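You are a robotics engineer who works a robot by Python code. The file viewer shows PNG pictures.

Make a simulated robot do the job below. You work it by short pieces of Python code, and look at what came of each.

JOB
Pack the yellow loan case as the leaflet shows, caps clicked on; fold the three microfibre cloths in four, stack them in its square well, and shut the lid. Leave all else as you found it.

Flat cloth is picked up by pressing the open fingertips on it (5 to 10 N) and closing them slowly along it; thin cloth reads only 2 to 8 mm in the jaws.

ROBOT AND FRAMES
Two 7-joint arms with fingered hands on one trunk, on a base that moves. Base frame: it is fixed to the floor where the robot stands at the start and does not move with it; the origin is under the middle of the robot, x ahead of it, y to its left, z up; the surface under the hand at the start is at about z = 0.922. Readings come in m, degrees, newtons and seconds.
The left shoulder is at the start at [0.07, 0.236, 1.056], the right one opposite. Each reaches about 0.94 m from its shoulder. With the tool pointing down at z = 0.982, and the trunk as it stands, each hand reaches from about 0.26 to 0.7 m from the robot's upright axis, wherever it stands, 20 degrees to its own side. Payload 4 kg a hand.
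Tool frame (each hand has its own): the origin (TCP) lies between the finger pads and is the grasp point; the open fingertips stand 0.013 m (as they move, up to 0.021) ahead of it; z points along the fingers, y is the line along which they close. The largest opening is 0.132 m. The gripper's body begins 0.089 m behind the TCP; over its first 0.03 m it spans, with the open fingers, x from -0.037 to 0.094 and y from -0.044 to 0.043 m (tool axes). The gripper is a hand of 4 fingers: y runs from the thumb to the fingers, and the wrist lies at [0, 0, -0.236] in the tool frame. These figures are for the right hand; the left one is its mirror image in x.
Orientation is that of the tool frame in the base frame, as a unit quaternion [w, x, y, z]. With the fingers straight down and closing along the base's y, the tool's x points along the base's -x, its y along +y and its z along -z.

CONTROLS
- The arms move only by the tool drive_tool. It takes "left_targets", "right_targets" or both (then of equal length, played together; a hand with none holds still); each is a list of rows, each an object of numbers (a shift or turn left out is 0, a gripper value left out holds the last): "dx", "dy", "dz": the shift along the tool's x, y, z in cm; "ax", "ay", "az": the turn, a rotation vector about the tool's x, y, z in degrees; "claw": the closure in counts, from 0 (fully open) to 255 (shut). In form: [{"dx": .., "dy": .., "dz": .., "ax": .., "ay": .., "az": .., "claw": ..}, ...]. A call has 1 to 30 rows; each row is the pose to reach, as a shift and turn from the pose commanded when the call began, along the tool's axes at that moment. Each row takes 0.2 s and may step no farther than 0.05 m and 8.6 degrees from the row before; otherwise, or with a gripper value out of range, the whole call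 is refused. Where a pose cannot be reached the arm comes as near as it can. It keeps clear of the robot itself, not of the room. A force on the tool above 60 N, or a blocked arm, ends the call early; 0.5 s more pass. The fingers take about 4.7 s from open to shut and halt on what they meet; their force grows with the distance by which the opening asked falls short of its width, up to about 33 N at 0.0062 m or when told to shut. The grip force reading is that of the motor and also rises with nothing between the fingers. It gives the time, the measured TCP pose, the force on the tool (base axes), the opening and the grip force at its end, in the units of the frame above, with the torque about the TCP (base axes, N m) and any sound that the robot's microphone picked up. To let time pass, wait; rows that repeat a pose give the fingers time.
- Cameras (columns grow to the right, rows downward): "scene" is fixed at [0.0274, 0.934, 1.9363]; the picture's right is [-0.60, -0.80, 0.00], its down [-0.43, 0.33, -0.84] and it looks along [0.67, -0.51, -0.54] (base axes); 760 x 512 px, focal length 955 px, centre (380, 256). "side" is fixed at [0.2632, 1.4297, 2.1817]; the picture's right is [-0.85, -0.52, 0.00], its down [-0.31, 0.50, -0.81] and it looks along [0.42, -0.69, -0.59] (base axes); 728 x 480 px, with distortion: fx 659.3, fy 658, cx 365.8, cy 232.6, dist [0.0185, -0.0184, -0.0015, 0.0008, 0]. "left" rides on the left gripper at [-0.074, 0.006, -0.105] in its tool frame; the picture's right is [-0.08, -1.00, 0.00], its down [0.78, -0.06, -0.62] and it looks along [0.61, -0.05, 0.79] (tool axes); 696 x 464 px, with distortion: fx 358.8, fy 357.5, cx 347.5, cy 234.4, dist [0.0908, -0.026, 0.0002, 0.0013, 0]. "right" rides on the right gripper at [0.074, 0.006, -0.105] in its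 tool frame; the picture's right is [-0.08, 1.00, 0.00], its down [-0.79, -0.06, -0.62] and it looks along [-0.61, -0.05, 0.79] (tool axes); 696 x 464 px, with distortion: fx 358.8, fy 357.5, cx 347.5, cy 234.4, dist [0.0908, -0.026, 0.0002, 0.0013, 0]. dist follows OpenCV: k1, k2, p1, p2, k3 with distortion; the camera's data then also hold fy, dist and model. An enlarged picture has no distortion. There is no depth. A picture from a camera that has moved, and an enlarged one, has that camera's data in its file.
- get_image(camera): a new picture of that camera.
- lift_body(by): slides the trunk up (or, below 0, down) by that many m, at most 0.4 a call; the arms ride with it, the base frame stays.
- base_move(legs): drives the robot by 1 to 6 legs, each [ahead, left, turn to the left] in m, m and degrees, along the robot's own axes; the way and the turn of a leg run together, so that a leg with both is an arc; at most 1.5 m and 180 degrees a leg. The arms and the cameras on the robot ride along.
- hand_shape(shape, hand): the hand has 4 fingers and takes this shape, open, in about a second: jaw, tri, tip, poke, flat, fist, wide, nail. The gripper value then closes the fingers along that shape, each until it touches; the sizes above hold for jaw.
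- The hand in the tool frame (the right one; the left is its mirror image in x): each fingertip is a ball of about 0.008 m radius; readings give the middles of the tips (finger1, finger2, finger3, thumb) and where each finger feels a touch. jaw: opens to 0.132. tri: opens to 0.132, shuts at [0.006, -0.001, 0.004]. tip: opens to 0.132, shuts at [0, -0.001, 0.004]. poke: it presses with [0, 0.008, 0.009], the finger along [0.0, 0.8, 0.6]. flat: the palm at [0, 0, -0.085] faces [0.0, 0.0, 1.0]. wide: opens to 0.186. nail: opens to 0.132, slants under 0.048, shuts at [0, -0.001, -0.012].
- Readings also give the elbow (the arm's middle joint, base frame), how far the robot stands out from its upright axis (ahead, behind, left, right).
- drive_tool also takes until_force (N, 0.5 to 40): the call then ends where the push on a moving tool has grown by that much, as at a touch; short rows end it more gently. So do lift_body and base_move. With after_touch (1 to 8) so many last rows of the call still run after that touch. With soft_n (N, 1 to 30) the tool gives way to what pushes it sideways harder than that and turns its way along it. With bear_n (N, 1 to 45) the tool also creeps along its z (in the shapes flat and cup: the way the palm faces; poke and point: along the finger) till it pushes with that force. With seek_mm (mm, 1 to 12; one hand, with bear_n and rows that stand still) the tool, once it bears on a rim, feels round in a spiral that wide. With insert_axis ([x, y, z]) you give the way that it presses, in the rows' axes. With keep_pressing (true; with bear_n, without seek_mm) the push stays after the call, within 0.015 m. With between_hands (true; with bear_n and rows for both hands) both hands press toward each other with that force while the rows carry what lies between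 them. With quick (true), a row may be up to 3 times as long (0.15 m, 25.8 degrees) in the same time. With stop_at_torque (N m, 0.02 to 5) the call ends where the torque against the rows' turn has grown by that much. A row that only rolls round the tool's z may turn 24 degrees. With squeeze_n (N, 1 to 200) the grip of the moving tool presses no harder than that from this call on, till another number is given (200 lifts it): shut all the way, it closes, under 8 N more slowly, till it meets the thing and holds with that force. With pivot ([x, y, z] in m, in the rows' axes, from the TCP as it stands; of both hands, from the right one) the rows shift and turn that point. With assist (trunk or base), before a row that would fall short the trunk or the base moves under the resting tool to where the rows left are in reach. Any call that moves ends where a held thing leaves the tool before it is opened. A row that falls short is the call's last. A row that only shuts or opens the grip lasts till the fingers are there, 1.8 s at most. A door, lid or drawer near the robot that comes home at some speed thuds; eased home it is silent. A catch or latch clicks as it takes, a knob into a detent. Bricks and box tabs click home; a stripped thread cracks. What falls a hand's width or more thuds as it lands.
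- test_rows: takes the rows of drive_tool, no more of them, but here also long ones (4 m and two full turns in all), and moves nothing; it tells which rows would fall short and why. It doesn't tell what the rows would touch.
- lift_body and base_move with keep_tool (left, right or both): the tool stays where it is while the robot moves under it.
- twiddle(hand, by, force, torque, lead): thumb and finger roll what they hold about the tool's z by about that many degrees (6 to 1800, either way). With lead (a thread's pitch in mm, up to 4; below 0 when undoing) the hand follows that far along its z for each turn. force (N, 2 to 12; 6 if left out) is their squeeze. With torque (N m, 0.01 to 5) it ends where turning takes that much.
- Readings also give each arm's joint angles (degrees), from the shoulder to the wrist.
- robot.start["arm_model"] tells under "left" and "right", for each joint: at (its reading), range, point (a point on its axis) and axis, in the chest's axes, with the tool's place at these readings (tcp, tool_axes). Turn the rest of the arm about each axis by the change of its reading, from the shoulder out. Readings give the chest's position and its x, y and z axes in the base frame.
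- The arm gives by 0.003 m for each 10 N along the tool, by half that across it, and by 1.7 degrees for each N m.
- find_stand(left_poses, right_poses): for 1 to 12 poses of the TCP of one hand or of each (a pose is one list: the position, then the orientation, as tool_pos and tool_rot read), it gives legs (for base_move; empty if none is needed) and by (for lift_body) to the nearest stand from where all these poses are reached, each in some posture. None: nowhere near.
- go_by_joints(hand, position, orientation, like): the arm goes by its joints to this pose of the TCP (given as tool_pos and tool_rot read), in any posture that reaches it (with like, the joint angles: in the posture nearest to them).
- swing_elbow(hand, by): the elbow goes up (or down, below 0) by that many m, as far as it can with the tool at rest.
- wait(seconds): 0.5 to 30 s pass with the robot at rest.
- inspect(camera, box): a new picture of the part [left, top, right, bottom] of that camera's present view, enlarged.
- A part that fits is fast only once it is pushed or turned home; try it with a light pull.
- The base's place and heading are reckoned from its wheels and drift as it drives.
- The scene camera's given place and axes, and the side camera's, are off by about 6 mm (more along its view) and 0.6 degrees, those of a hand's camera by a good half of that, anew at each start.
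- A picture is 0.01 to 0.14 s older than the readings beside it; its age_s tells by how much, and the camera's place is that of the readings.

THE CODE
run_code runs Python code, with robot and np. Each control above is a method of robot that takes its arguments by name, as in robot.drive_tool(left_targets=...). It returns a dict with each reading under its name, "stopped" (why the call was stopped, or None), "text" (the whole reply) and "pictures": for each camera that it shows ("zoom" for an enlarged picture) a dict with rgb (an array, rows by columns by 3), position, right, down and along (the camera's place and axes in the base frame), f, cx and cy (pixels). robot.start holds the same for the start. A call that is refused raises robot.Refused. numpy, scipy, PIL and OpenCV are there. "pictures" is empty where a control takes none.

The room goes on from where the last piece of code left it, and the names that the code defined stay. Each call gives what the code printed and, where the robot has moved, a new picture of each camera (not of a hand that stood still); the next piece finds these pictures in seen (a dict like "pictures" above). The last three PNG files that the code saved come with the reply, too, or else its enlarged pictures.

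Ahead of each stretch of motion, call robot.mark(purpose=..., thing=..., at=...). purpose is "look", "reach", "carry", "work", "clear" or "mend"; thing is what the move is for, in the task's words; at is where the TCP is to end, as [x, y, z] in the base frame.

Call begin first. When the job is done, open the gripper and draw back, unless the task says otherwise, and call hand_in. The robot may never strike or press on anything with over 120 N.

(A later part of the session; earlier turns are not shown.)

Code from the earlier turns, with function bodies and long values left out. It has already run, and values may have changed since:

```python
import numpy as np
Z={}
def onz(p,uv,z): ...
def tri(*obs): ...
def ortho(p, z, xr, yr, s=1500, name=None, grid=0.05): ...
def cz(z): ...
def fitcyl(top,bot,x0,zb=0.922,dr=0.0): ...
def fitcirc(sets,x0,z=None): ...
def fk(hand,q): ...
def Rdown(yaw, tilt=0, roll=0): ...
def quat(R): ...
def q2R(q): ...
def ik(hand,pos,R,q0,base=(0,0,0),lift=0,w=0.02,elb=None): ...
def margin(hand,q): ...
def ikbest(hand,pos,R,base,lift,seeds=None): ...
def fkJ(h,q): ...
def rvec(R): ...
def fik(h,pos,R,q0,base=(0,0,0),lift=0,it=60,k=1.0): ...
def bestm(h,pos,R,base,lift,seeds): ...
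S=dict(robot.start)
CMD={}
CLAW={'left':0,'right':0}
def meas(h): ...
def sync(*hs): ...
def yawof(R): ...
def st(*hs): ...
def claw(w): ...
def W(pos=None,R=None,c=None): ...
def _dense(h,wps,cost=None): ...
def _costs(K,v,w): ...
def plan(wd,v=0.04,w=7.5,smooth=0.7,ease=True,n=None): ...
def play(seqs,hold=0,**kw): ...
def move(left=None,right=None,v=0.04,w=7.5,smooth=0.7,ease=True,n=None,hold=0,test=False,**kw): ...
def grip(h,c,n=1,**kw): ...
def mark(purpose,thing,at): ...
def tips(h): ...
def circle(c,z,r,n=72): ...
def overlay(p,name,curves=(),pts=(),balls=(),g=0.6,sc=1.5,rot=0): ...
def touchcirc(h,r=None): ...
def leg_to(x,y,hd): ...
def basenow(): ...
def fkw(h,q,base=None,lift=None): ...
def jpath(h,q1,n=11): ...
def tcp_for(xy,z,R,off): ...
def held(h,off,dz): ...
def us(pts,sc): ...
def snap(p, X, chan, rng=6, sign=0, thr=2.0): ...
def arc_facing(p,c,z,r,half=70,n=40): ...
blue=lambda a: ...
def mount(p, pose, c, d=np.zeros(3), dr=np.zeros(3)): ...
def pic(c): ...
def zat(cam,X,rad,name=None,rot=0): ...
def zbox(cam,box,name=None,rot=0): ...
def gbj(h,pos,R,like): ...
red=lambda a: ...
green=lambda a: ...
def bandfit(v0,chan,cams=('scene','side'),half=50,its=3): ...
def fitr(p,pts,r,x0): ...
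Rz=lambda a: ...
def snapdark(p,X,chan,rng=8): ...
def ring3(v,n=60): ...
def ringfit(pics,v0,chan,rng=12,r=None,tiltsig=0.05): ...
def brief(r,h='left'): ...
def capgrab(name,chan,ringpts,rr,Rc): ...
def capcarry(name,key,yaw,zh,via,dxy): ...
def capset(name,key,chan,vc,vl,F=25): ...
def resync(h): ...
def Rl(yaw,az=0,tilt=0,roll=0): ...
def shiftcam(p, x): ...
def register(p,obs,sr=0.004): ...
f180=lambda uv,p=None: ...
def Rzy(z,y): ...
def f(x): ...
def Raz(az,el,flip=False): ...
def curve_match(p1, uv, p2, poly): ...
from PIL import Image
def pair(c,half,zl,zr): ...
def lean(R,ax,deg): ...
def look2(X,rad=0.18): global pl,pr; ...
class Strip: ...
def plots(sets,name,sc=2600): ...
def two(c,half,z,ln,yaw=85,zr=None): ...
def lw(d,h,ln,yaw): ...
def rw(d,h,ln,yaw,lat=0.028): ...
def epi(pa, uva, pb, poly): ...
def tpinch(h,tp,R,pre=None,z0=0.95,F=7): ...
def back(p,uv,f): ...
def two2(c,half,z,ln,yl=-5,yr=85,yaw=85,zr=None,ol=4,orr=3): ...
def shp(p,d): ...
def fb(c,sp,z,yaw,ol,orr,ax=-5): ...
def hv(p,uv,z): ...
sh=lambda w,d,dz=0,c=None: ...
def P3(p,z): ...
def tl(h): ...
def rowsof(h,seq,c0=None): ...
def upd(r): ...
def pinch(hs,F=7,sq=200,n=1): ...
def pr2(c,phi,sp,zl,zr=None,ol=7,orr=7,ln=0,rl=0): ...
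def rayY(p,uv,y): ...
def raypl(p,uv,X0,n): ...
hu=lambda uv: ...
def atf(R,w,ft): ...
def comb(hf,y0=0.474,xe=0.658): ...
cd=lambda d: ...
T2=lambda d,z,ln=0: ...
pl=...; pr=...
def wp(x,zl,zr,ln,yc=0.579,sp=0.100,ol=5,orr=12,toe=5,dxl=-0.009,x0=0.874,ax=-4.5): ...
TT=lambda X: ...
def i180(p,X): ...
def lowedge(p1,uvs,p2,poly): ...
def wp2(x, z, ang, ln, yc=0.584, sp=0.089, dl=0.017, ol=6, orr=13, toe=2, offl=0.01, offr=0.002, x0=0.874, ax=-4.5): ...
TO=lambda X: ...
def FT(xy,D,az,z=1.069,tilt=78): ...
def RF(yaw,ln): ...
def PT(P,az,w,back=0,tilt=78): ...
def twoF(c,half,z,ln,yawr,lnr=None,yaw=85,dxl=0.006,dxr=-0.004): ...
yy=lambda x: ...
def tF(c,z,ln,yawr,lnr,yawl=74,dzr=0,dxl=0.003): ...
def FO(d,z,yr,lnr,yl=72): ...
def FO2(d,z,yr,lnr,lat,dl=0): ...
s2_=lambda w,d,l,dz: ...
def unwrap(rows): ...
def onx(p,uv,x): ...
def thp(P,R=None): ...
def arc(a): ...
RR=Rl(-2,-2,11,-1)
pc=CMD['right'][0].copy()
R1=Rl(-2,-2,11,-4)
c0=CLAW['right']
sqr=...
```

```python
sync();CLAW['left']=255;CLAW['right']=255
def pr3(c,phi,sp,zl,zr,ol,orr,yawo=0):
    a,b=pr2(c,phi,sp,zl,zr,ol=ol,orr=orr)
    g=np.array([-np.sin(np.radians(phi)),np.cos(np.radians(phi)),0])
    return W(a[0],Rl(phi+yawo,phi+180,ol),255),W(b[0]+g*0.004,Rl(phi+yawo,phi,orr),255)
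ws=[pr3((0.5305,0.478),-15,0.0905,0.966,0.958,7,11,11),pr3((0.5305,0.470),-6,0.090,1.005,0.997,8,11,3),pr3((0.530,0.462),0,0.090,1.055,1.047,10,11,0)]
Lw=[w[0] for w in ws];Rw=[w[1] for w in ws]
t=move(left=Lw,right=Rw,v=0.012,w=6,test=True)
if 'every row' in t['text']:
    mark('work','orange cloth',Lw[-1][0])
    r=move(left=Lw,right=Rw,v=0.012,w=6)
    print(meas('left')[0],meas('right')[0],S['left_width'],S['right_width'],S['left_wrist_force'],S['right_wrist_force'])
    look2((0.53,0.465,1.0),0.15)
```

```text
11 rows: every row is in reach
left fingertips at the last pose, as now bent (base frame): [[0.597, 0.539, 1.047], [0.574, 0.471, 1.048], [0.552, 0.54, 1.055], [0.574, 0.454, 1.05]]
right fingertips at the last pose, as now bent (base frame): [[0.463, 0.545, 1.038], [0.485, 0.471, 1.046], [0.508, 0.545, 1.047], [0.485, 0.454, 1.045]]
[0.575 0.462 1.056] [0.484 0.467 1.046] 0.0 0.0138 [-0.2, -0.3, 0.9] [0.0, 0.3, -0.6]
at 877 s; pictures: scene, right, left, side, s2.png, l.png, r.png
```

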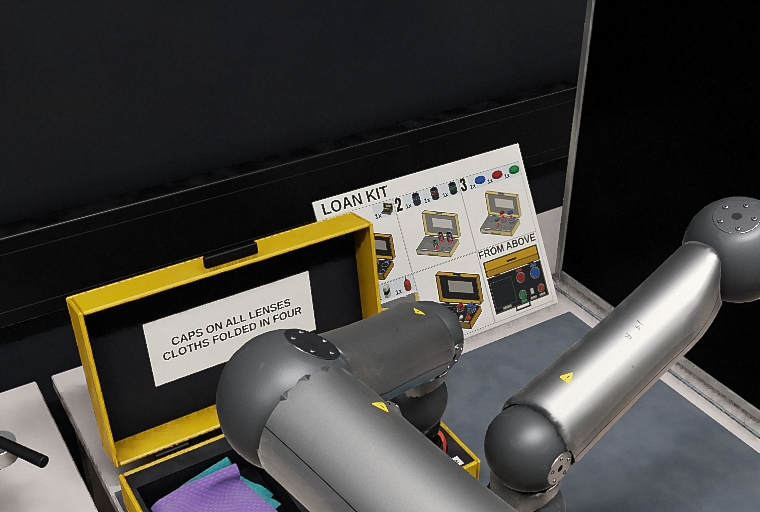

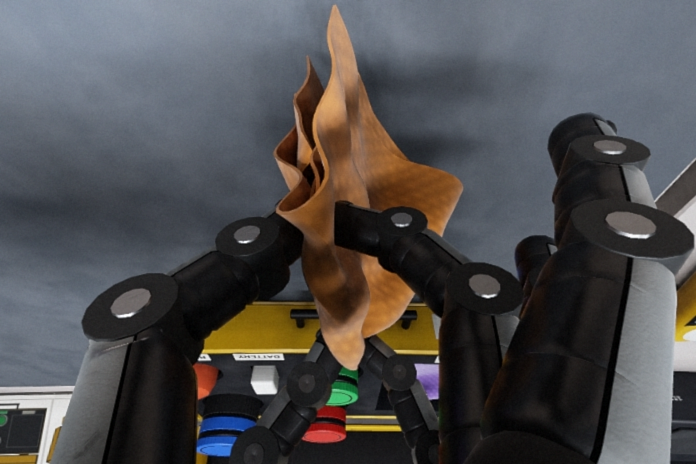

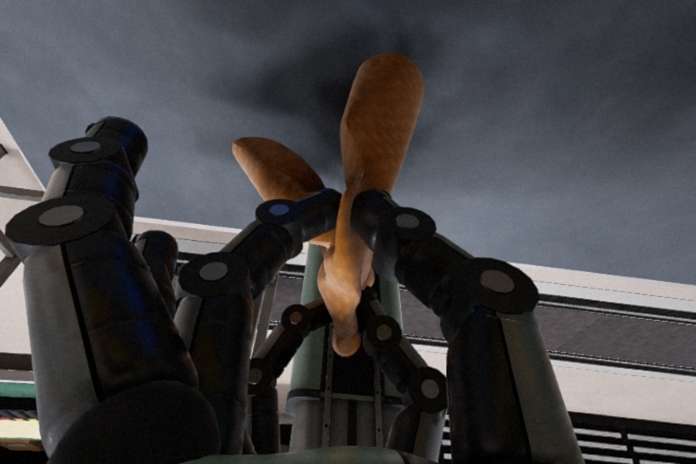

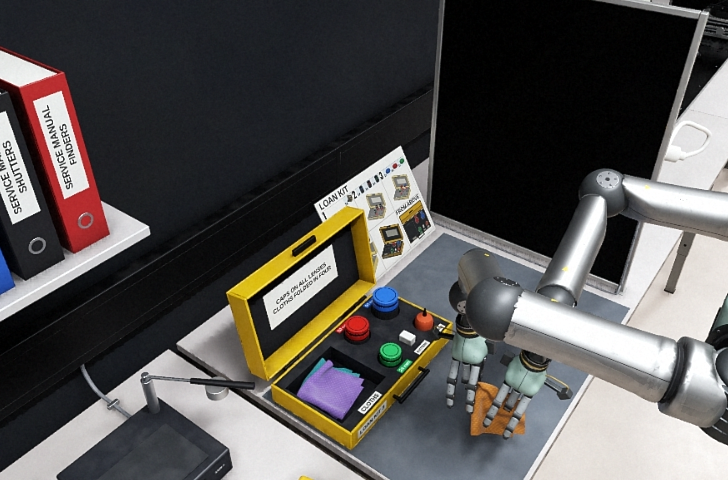

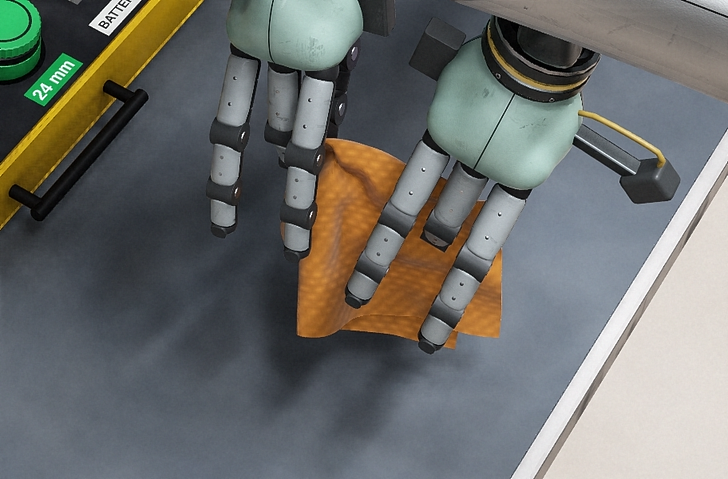

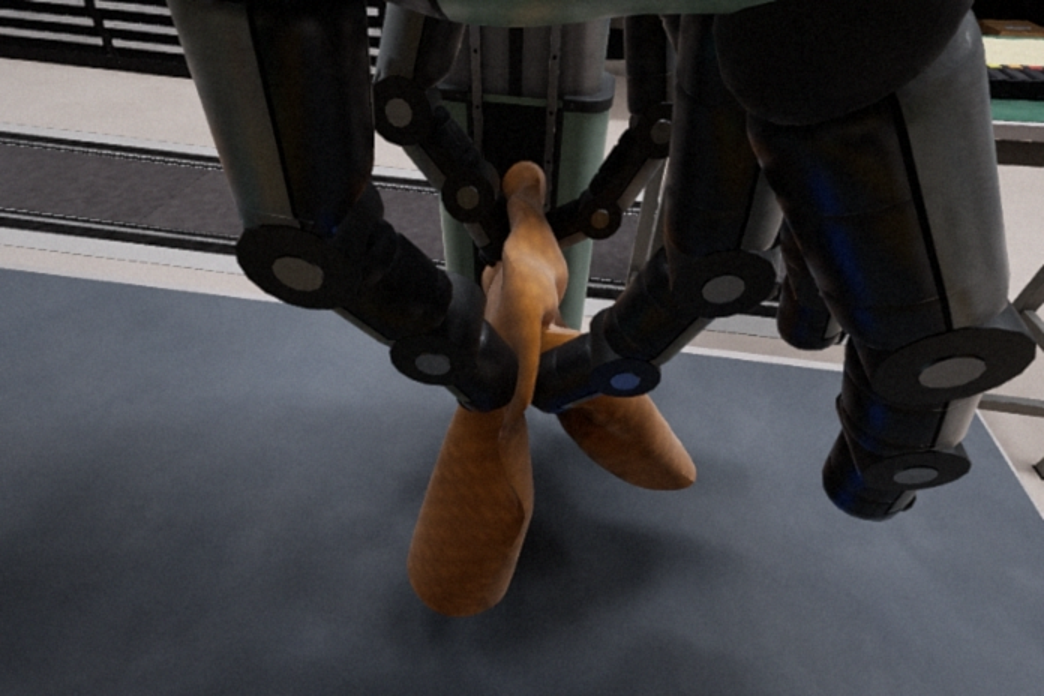

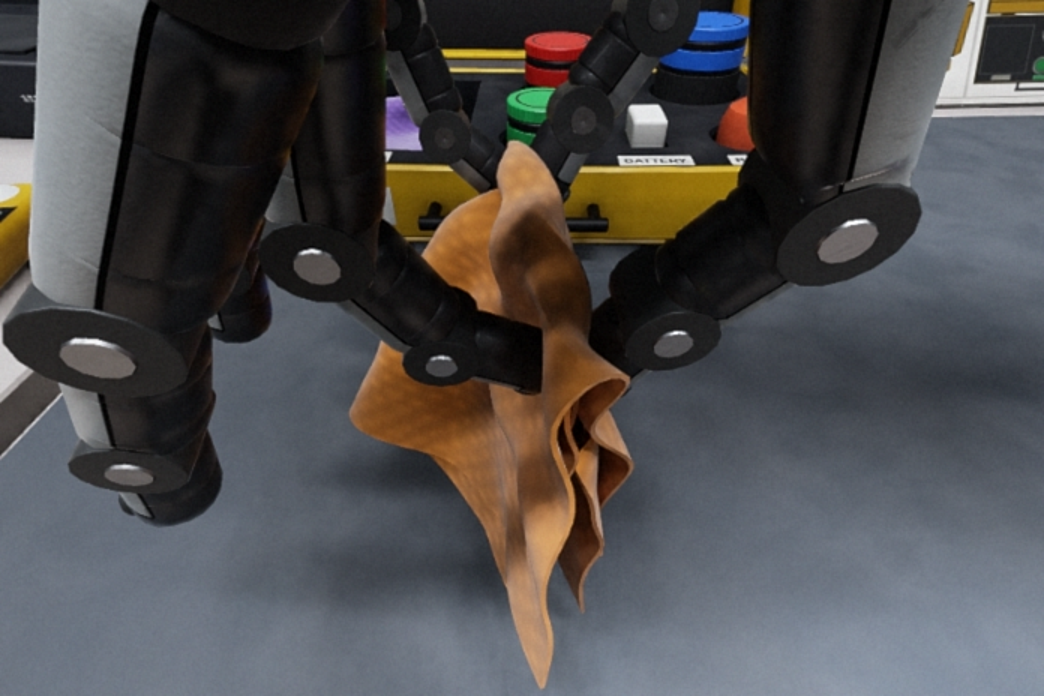

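```python
print('L crease end',tri((pr,hu((350,412))),(pl,hu((696,474)))))
print('L crease end',tri((pr,hu((350,412))),(Z['s2'],(297,335))))
print('TL',tri((pr,hu((543,688))),(Z['s2'],(500,337))))
print('BL', [rayY(Z['s2'],(456,347),y).round(3) for y in (0.46,0.47)])
print('R corner',[rayY(pr,hu((583,611)),y).round(3) for y in (0.445,0.45,0.455)], [onz(pr,hu((583,611)),z).round(3) for z in (0.94,0.95,0.96)])
print('R crease end',[onz(pl,hu((455,612)),z).round(3) for z in (0.94,0.95,0.96)])
Z['c']=zat('side',np.array([0.525,0.465,1.01]),0.085,'c.png')
Z['b']=zat('right',np.array([0.49,0.462,1.0]),0.075,'b.png',180)
Z['a']=zat('left',np.array([0.56,0.465,1.01]),0.075,'a.png',180)
for n_ in 'ab':
    im=np.array(Image.open(n_+'.png')).astype(float);Image.fromarray(np.clip(255*(im/255)**0.6,0,255).astype(np.uint8)).save(n_+'.png')
```

```text
L crease end (array([0.542, 0.533, 0.969]), array([0.004, 0.004]))
L crease end (array([0.54 , 0.533, 0.976]), array([0.003, 0.003]))
TL (array([0.44 , 0.471, 0.976]), array([0., 0.]))
BL [array([0.465, 0.46 , 0.937]), array([0.463, 0.47 , 0.95 ])]
R corner [array([0.496, 0.445, 0.882]), array([0.48, 0.45, 0.92]), array([0.465, 0.455, 0.957])] [array([0.472, 0.453, 0.94 ]), array([0.468, 0.454, 0.95 ]), array([0.464, 0.455, 0.96 ])]
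R crease end [array([0.59 , 0.441, 0.94 ]), array([0.594, 0.442, 0.95 ]), array([0.598, 0.443, 0.96 ])]
at 878 s; pictures: c.png, a.png, b.png
```

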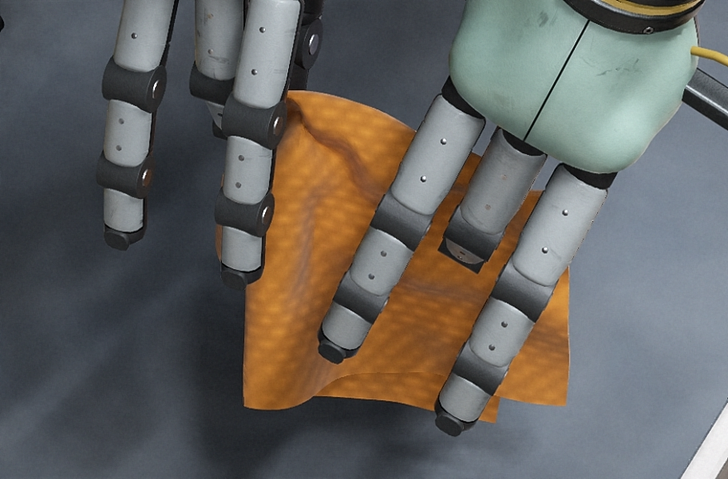

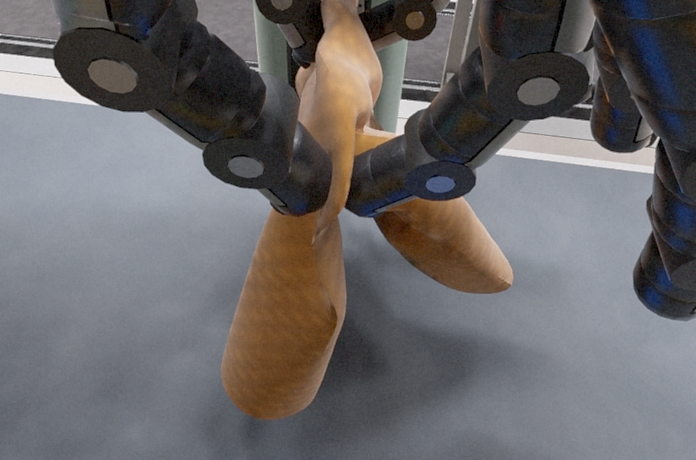

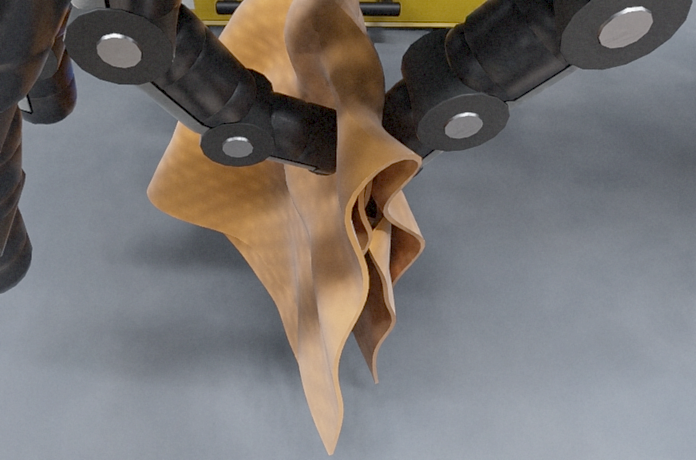

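```python
ws=[pr3((0.531,0.447),22,0.090,1.095,1.087,11,11),pr3((0.533,0.433),46,0.090,1.12,1.112,11,11),pr3((0.537,0.42),76,0.090,1.135,1.127,11,11)]
Lw=[w[0] for w in ws];Rw=[w[1] for w in ws]
t=move(left=Lw,right=Rw,v=0.014,w=6,test=True)
if 'every row' in t['text']:
    mark('carry','orange cloth',(0.70,0.63,1.135))
    r=move(left=Lw,right=Rw,v=0.014,w=6)
    print(meas('left')[0],meas('right')[0],S['left_width'],S['right_width'],S['left_wrist_force'],S['right_wrist_force'])
    if not r['stopped']:
        lg=leg_to(0.198,0.499,3);print(lg)
        r=upd(robot.base_move(legs=[lg]));sync()
        print(r['stopped'],S['robot x, y, heading'],meas('left')[0],meas('right')[0],S['left_width'],S['right_width'])
    look2((0.79,0.575,1.0),0.2)
```

```text
15 rows: every row is in reach
left fingertips at the last pose, as now bent (base frame): [[0.479, 0.504, 1.127], [0.539, 0.465, 1.128], [0.467, 0.46, 1.135], [0.556, 0.461, 1.13]]
right fingertips at the last pose, as now bent (base frame): [[0.441, 0.375, 1.117], [0.517, 0.379, 1.126], [0.453, 0.419, 1.126], [0.535, 0.375, 1.124]]
[0.548 0.464 1.135] [0.522 0.379 1.126] 0.0 0.0131 [-0.5, -2.8, 0.3] [0.4, 3.5, -0.1]
[0.1581, 0.0858, 9.0]
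None [0.1949, 0.4995, 3.5] [0.693 0.629 1.134] [0.681 0.54  1.124] 0.0 0.0131
at 884 s; pictures: scene, right, left, side, s2.png, l.png, r.png
```

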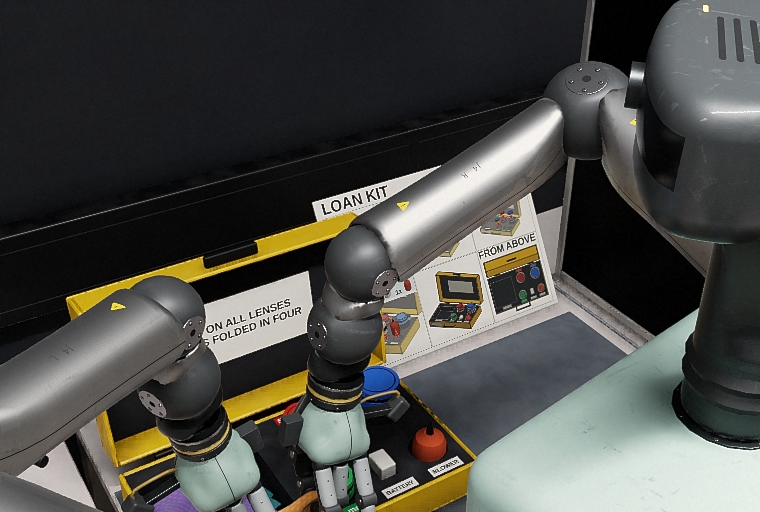

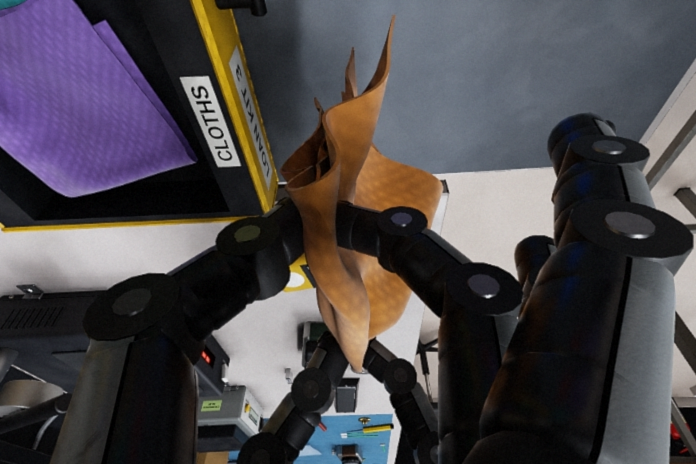

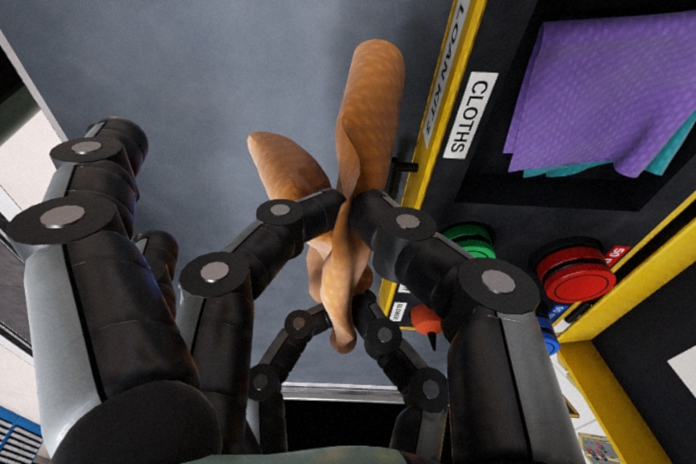

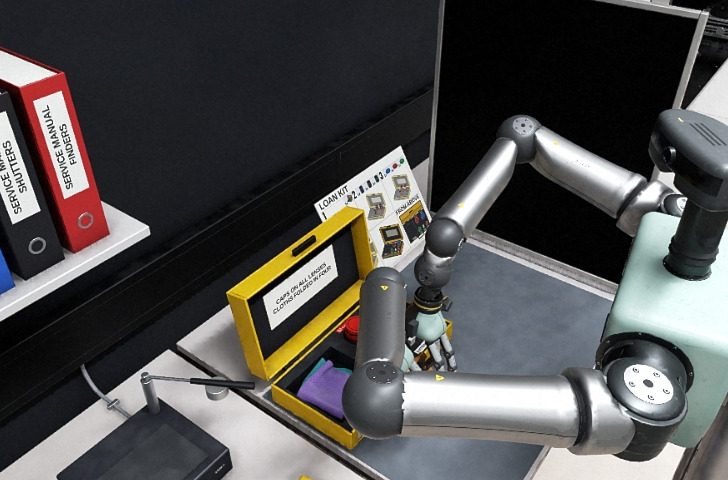

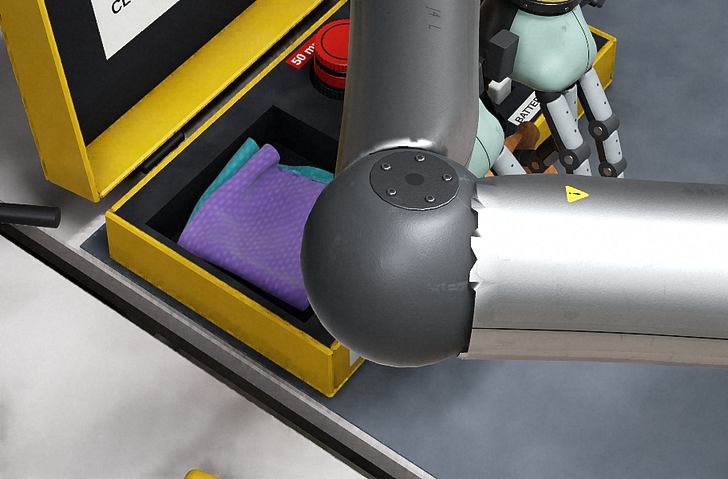

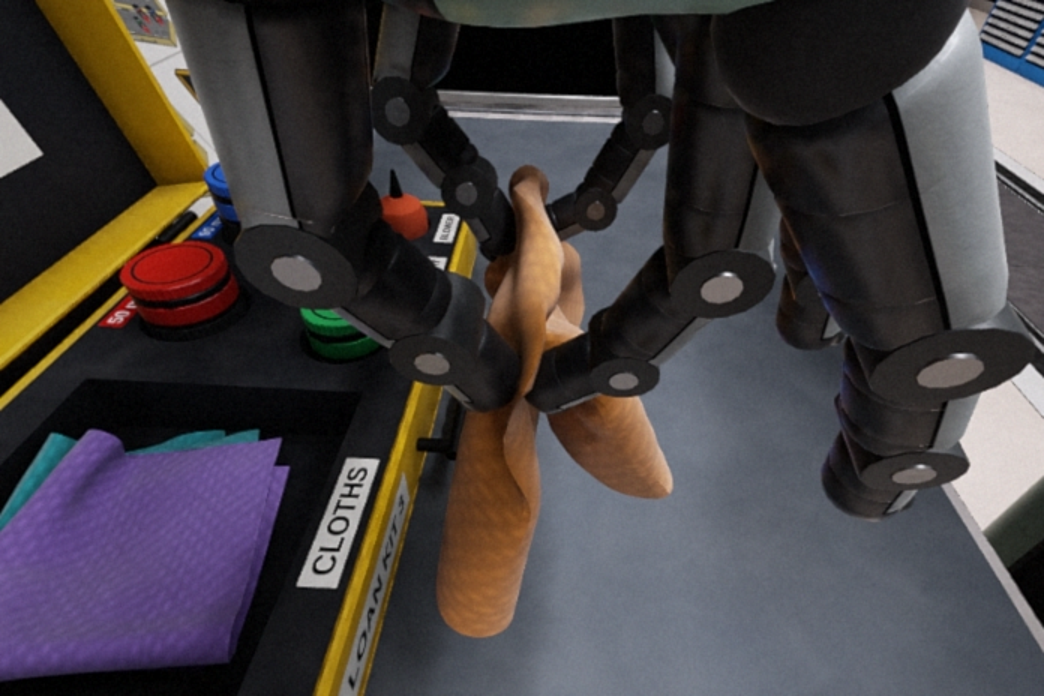

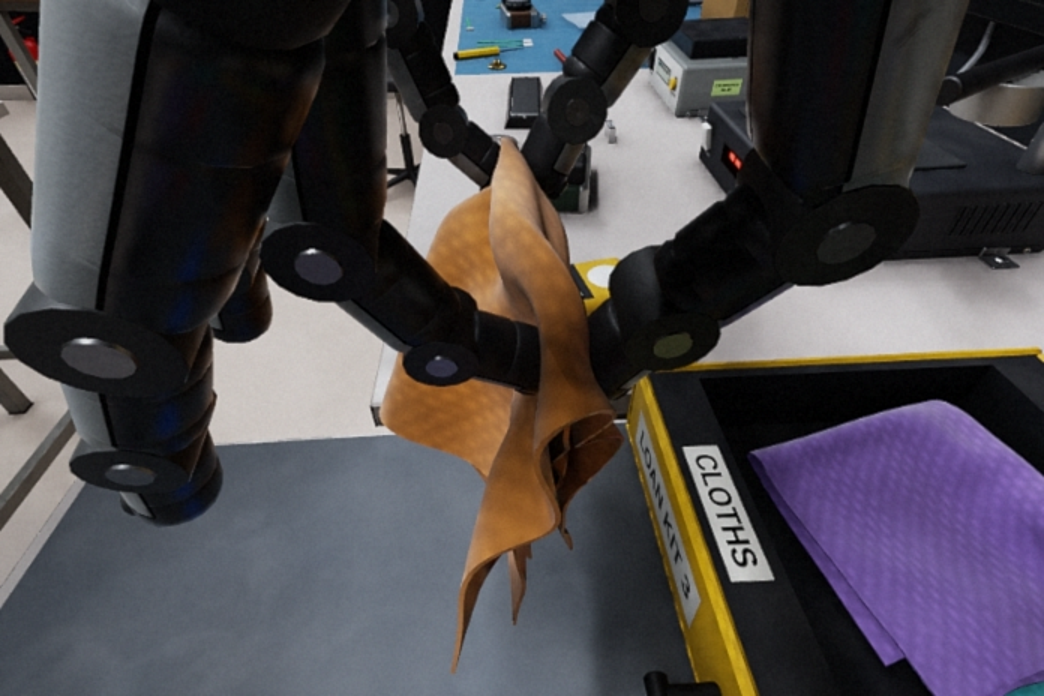

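```python
print(S['left_wrist_force'],S['right_wrist_force'],S['left_fingertips'],S['right_fingertips'])
print('left cam: well FR',onz(pl,hu((362,392)),0.9805).round(3),'BR',onz(pl,hu((87,379)),0.9805).round(3))
print('right cam: well FL',onz(pr,hu((697,379)),0.9805).round(3),'BL',onz(pr,hu((996,365)),0.9805).round(3))
print('purple FL',tri((pr,hu((750,453))),(pl,hu((230,660)))))
print('purple FR',tri((pr,hu((886,665))),(pl,hu((290,466)))))
print('L crease end',tri((pr,hu((382,415))),(pl,hu((672,488)))))
print('R crease end',[onz(pl,hu((475,632)),z).round(3) for z in (1.02,1.03,1.04)])
print('TL',[onz(pr,hu((453,670)),z).round(3) for z in (1.04,1.05,1.06)])
ortho(pl,0.9805,(0.70,1.02),(0.42,0.72),2800,'ol.png',0.02)
ortho(pr,0.9805,(0.70,1.02),(0.42,0.72),2800,'or.png',0.02)
```

```text
[0.4, -3.2, 0.4] [0.0, 3.0, -0.3] [[-0.0237, 0.0768, 0.0043], [0.0004, 0.009, 0.0067], [0.023, 0.078, 0.0036], [0.0, -0.007, 0.005]] [[0.0234, 0.078, 0.0038], [-0.0002, 0.0051, 0.0005], [-0.0238, 0.0771, 0.0039], [-0.0006, -0.012, 0.002]]
left cam: well FR [0.784 0.492 0.98 ] BR [0.947 0.481 0.98 ]
right cam: well FL [0.798 0.662 0.98 ] BL [0.972 0.646 0.98 ]
purple FL (array([0.819, 0.626, 0.95 ]), array([0.003, 0.003]))
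purple FR (array([0.829, 0.517, 0.942]), array([0.001, 0.001]))
L crease end (array([0.627, 0.603, 1.044]), array([0.002, 0.002]))
R crease end [array([0.704, 0.645, 1.02 ]), array([0.703, 0.649, 1.03 ]), array([0.703, 0.653, 1.04 ])]
TL [array([0.649, 0.507, 1.04 ]), array([0.65 , 0.504, 1.05 ]), array([0.65, 0.5 , 1.06])]
at 884 s; pictures: ol.png, or.png
```

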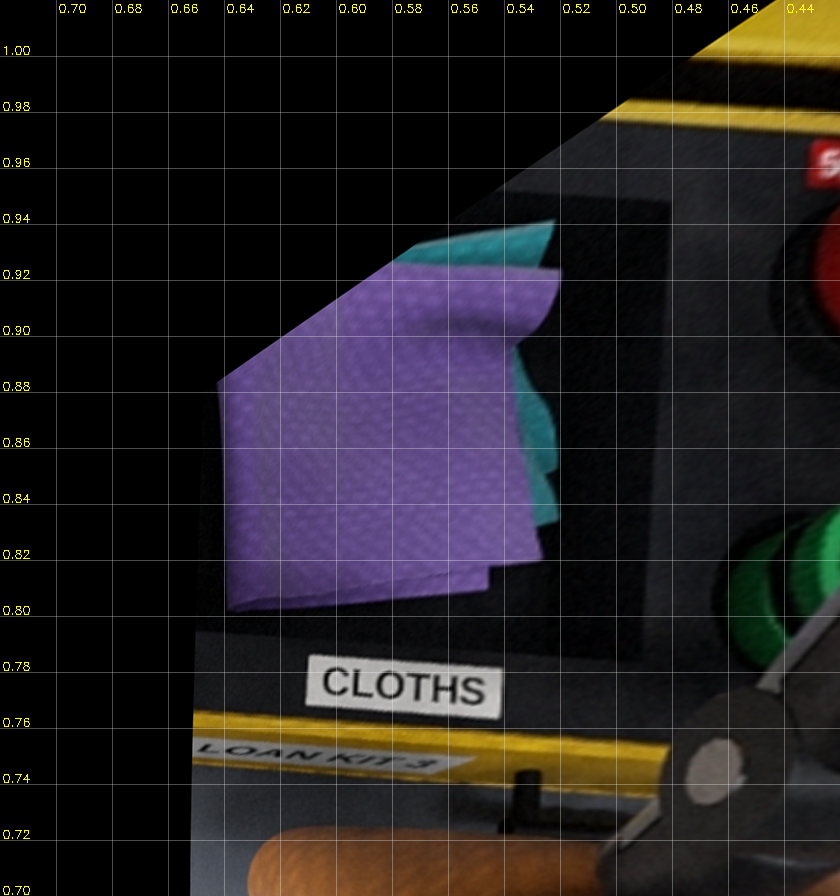

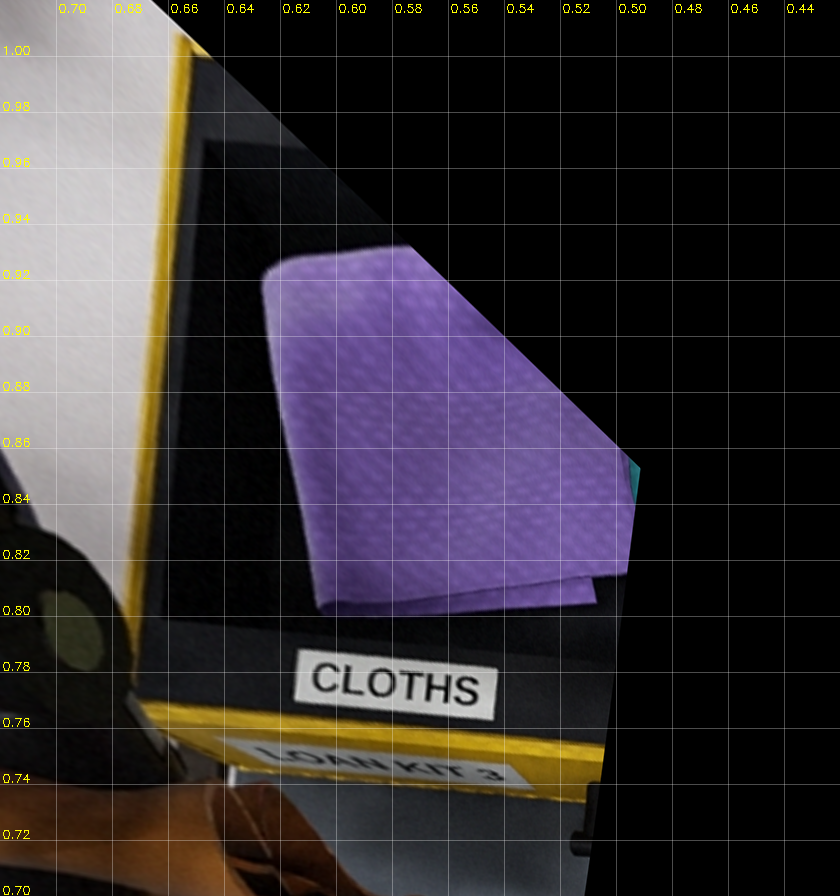

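```python
def wp3(x,z,lnl,lnr,yc=0.580,sp=0.0878,ol=7,orr=13,toel=4,toer=2,x0=0.874,ax=-4.5,dz=0.008):
    f=np.array([np.cos(np.radians(ax)),np.sin(np.radians(ax)),0]); g=np.array([-f[1],f[0],0]); c=np.array([x0,yc,0])+f*(x-x0)
    return (W(c+g*sp/2+f*0.001+[0,0,z],lean(Rl(90+ax+toel,ax-90,ol),g,lnl),255),
            W(c-g*sp/2-f*0.0035+[0,0,z-dz],lean(Rl(90+ax-toer,ax+90,orr),g,lnr),255))
ws=[wp3(0.735,1.108,2,2,ol=10,orr=12,toel=1,toer=1),wp3(0.785,1.085,3,2,ol=8),wp3(0.836,1.054,4,1),wp3(0.876,1.028,4,-2),wp3(0.903,1.004,3,-5,toel=5),wp3(0.912,0.992,2,-6,toel=6)]
t=move(left=[w[0] for w in ws],right=[w[1] for w in ws],v=0.014,w=6,test=True)
if 'every row' in t['text']:
    mark('carry','orange cloth',ws[3][0][0])
    r=move(left=[w[0] for w in ws[:4]],right=[w[1] for w in ws[:4]],v=0.014,w=6)
    print(meas('left')[0],meas('right')[0],S['left_width'],S['right_width'],S['left_wrist_force'],S['right_wrist_force'])
    look2((0.86,0.575,0.99),0.14)
```

```text
21 rows: left hand would fall short: row 17, 18, 19, 20, 21 (row 17: joint 3 at its end (1 is at the shoulder); short by 0.004 m and 0.0 degrees; the last pose is in reach with the trunk moved by -0.05 m; with assist the robot looks for a place from which the rows are in reach)
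left fingertips at the last pose, as now bent (base frame): [[0.838, 0.64, 0.991], [0.906, 0.619, 0.987], [0.838, 0.595, 0.996], [0.923, 0.62, 0.989]]
right fingertips at the last pose, as now bent (base frame): [[0.825, 0.52, 0.969], [0.899, 0.534, 0.985], [0.83, 0.565, 0.98], [0.916, 0.532, 0.985]]
at 884 s; pictures: scene, side
```

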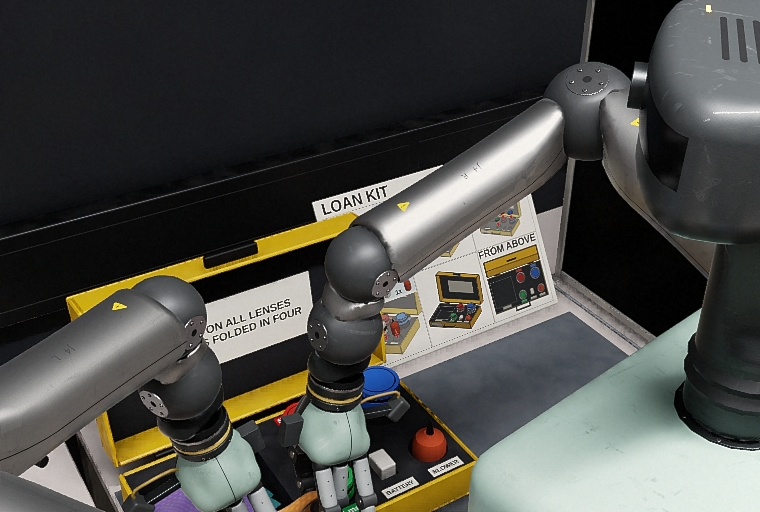

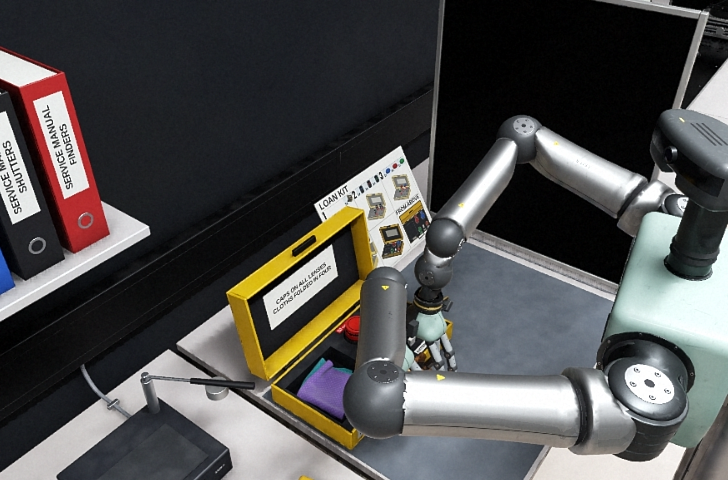

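```python
for le in (-2,-4,-6):
    ws=[wp3(0.735,1.108,2,2,ol=10,orr=12,toel=1,toer=1),wp3(0.785,1.085,2,2,ol=8),wp3(0.836,1.054,1,1),wp3(0.876,1.028,le/2,-2),wp3(0.903,1.004,le,-5,toel=5),wp3(0.912,0.992,le,-6,toel=6)]
    t=move(left=[w[0] for w in ws],right=[w[1] for w in ws],v=0.014,w=6,test=True)
    if 'every row' in t['text']: break
if 'every row' in t['text']:
    mark('carry','orange cloth',ws[3][0][0])
    r=move(left=[w[0] for w in ws[:4]],right=[w[1] for w in ws[:4]],v=0.014,w=6)
    print(le,meas('left')[0],meas('right')[0],S['left_width'],S['right_width'],S['left_wrist_force'],S['right_wrist_force'])
    look2((0.86,0.575,0.99),0.14)
```

```text
21 rows: left hand would fall short: row 20, 21 (row 20: joint 3 at its end (1 is at the shoulder); short by 0.011 m and 1.0 degrees; another posture of the arm reaches the last pose; with assist the robot looks for a place from which the rows are in reach)
left fingertips at the last pose, as now bent (base frame): [[0.838, 0.64, 0.985], [0.907, 0.619, 0.987], [0.838, 0.595, 0.991], [0.924, 0.62, 0.989]]
right fingertips at the last pose, as now bent (base frame): [[0.825, 0.52, 0.969], [0.899, 0.534, 0.985], [0.83, 0.565, 0.98], [0.916, 0.532, 0.985]]
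21 rows: left hand would fall short: row 21 (row 21: joint 3 at its end (1 is at the shoulder); short by 0.004 m and 0.0 degrees; another posture of the arm reaches the last pose; with assist the robot looks for a place from which the rows are in reach)
left fingertips at the last pose, as now bent (base frame): [[0.839, 0.64, 0.982], [0.907, 0.619, 0.986], [0.838, 0.595, 0.988], [0.924, 0.62, 0.989]]
right fingertips at the last pose, as now bent (base frame): [[0.825, 0.52, 0.969], [0.899, 0.534, 0.985], [0.83, 0.565, 0.98], [0.916, 0.532, 0.985]]
21 rows: every row is in reach
left fingertips at the last pose, as now bent (base frame): [[0.839, 0.64, 0.98], [0.907, 0.619, 0.986], [0.839, 0.595, 0.986], [0.924, 0.619, 0.99]]
right fingertips at the last pose, as now bent (base frame): [[0.825, 0.52, 0.969], [0.899, 0.534, 0.985], [0.83, 0.565, 0.98], [0.916, 0.532, 0.985]]
-6 [0.88  0.623 1.03 ] [0.869 0.536 1.021] 0.0 0.0131 [-0.2, -0.5, 0.9] [0.0, 0.5, -0.5]
at 889 s; pictures: scene, right, left, side, s2.png, l.png, r.png
```

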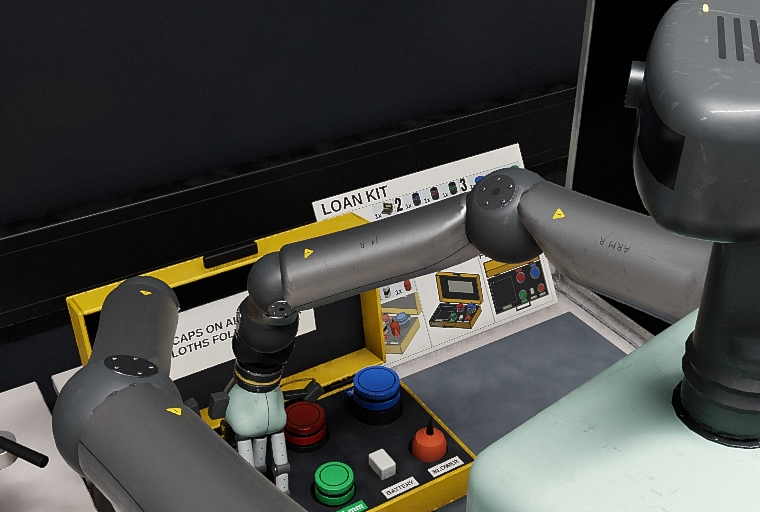

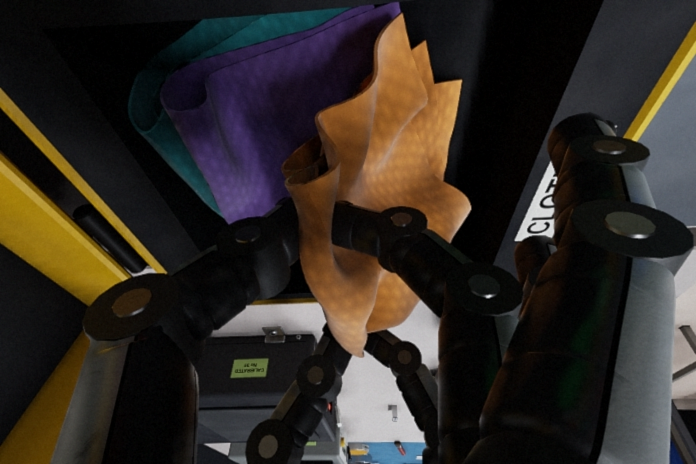

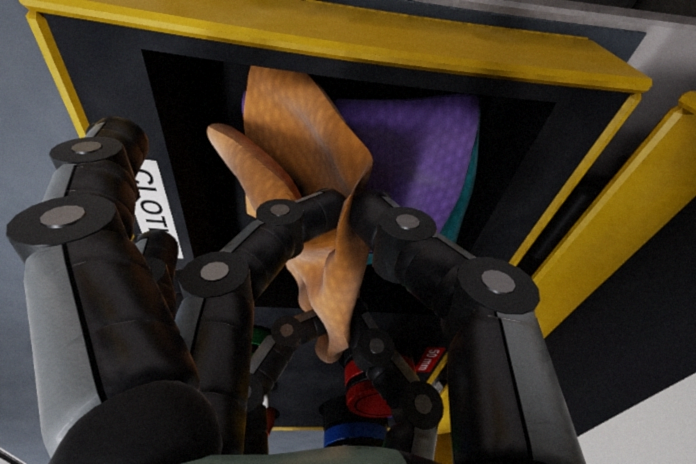

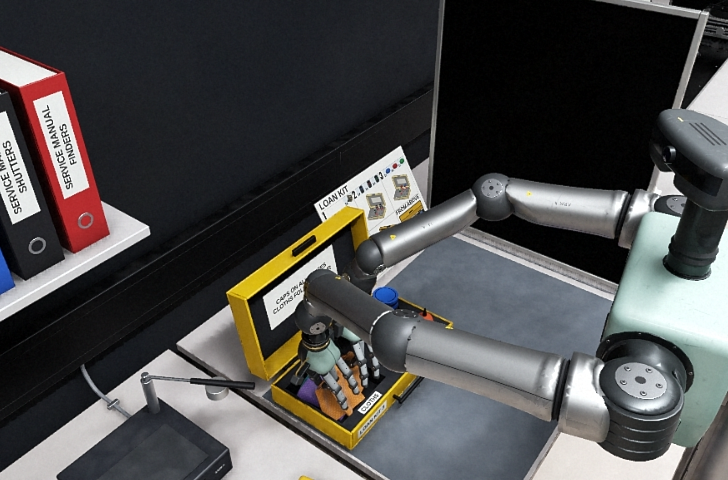

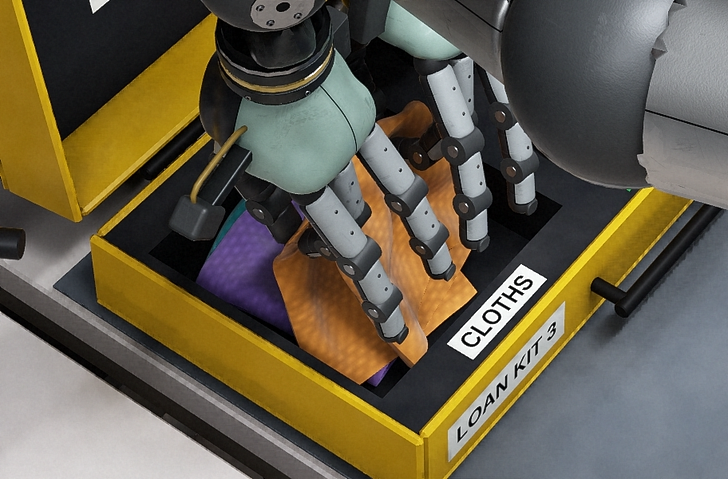

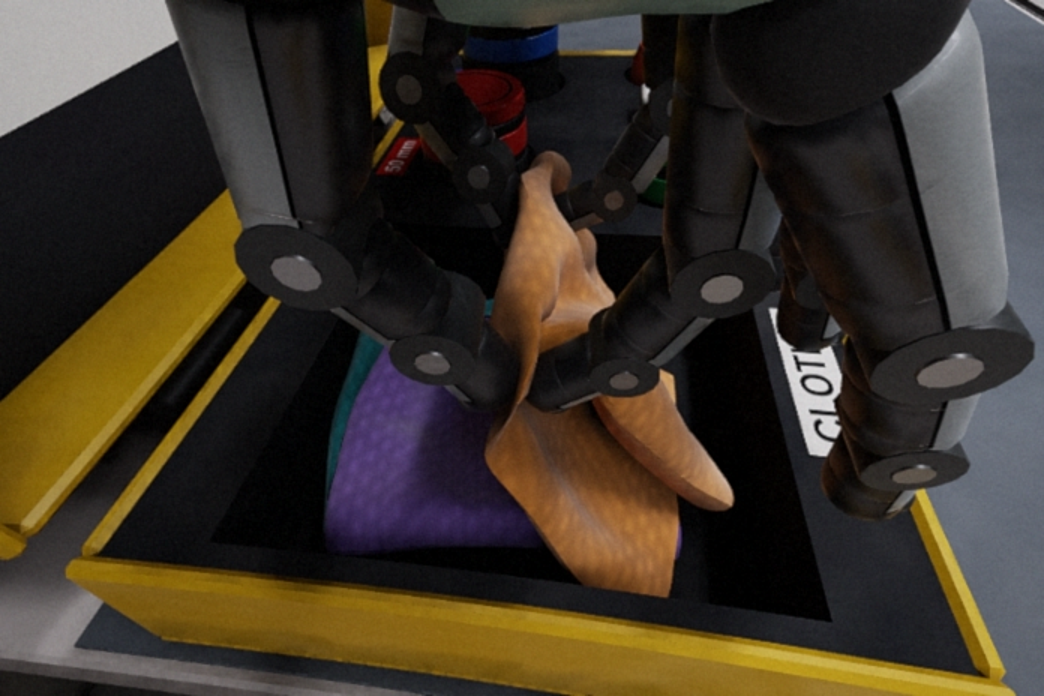

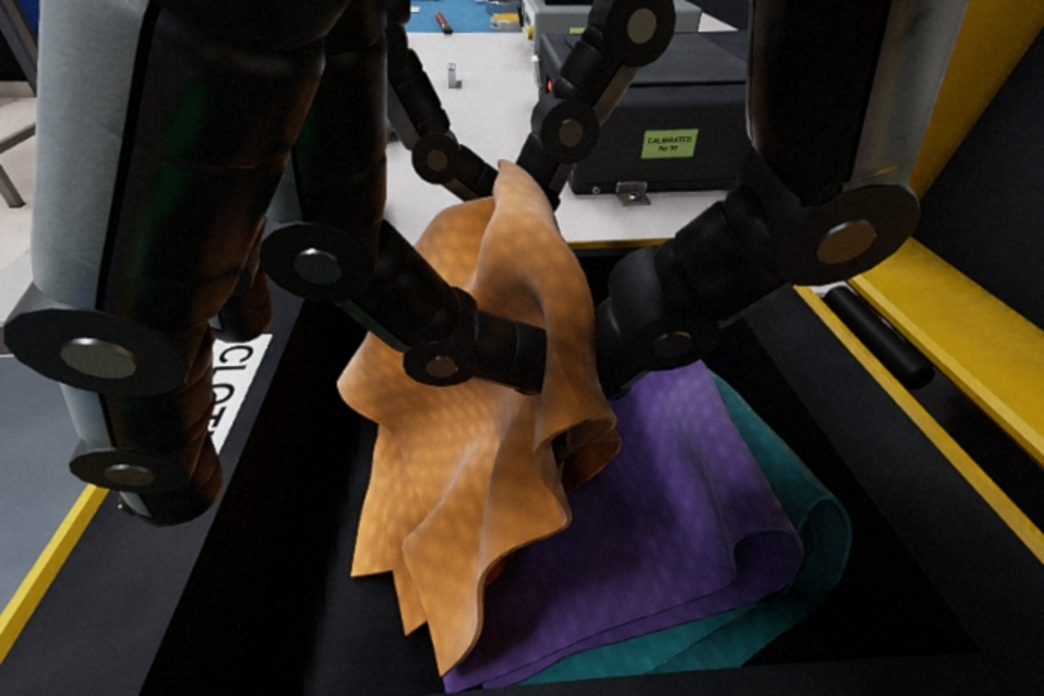

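```python
w2=[wp3(0.901,1.005,-5,-5,toel=5,yc=0.579),wp3(0.911,0.992,-6,-6,toel=6,yc=0.578)]
t=move(left=[w[0] for w in w2],right=[w[1] for w in w2],v=0.010,w=6,test=True)
if 'every row' in t['text']:
    mark('carry','orange cloth',w2[-1][0][0])
    r=move(left=[w[0] for w in w2],right=[w[1] for w in w2],v=0.010,w=6)
    print(meas('left')[0],meas('right')[0],S['left_width'],S['right_width'],S['left_wrist_force'],S['right_wrist_force'])
    look2((0.875,0.575,0.98),0.12)
```

```text
7 rows: every row is in reach
left fingertips at the last pose, as now bent (base frame): [[0.838, 0.638, 0.98], [0.906, 0.617, 0.986], [0.838, 0.593, 0.985], [0.923, 0.618, 0.99]]
right fingertips at the last pose, as now bent (base frame): [[0.824, 0.519, 0.969], [0.898, 0.532, 0.985], [0.829, 0.563, 0.98], [0.915, 0.53, 0.985]]
[0.916 0.618 0.993] [0.903 0.531 0.986] 0.0 0.0131 [0.1, -0.2, 1.2] [-0.1, 0.7, -0.2]
at 892 s; pictures: scene, right, left, side, s2.png, l.png, r.png
```

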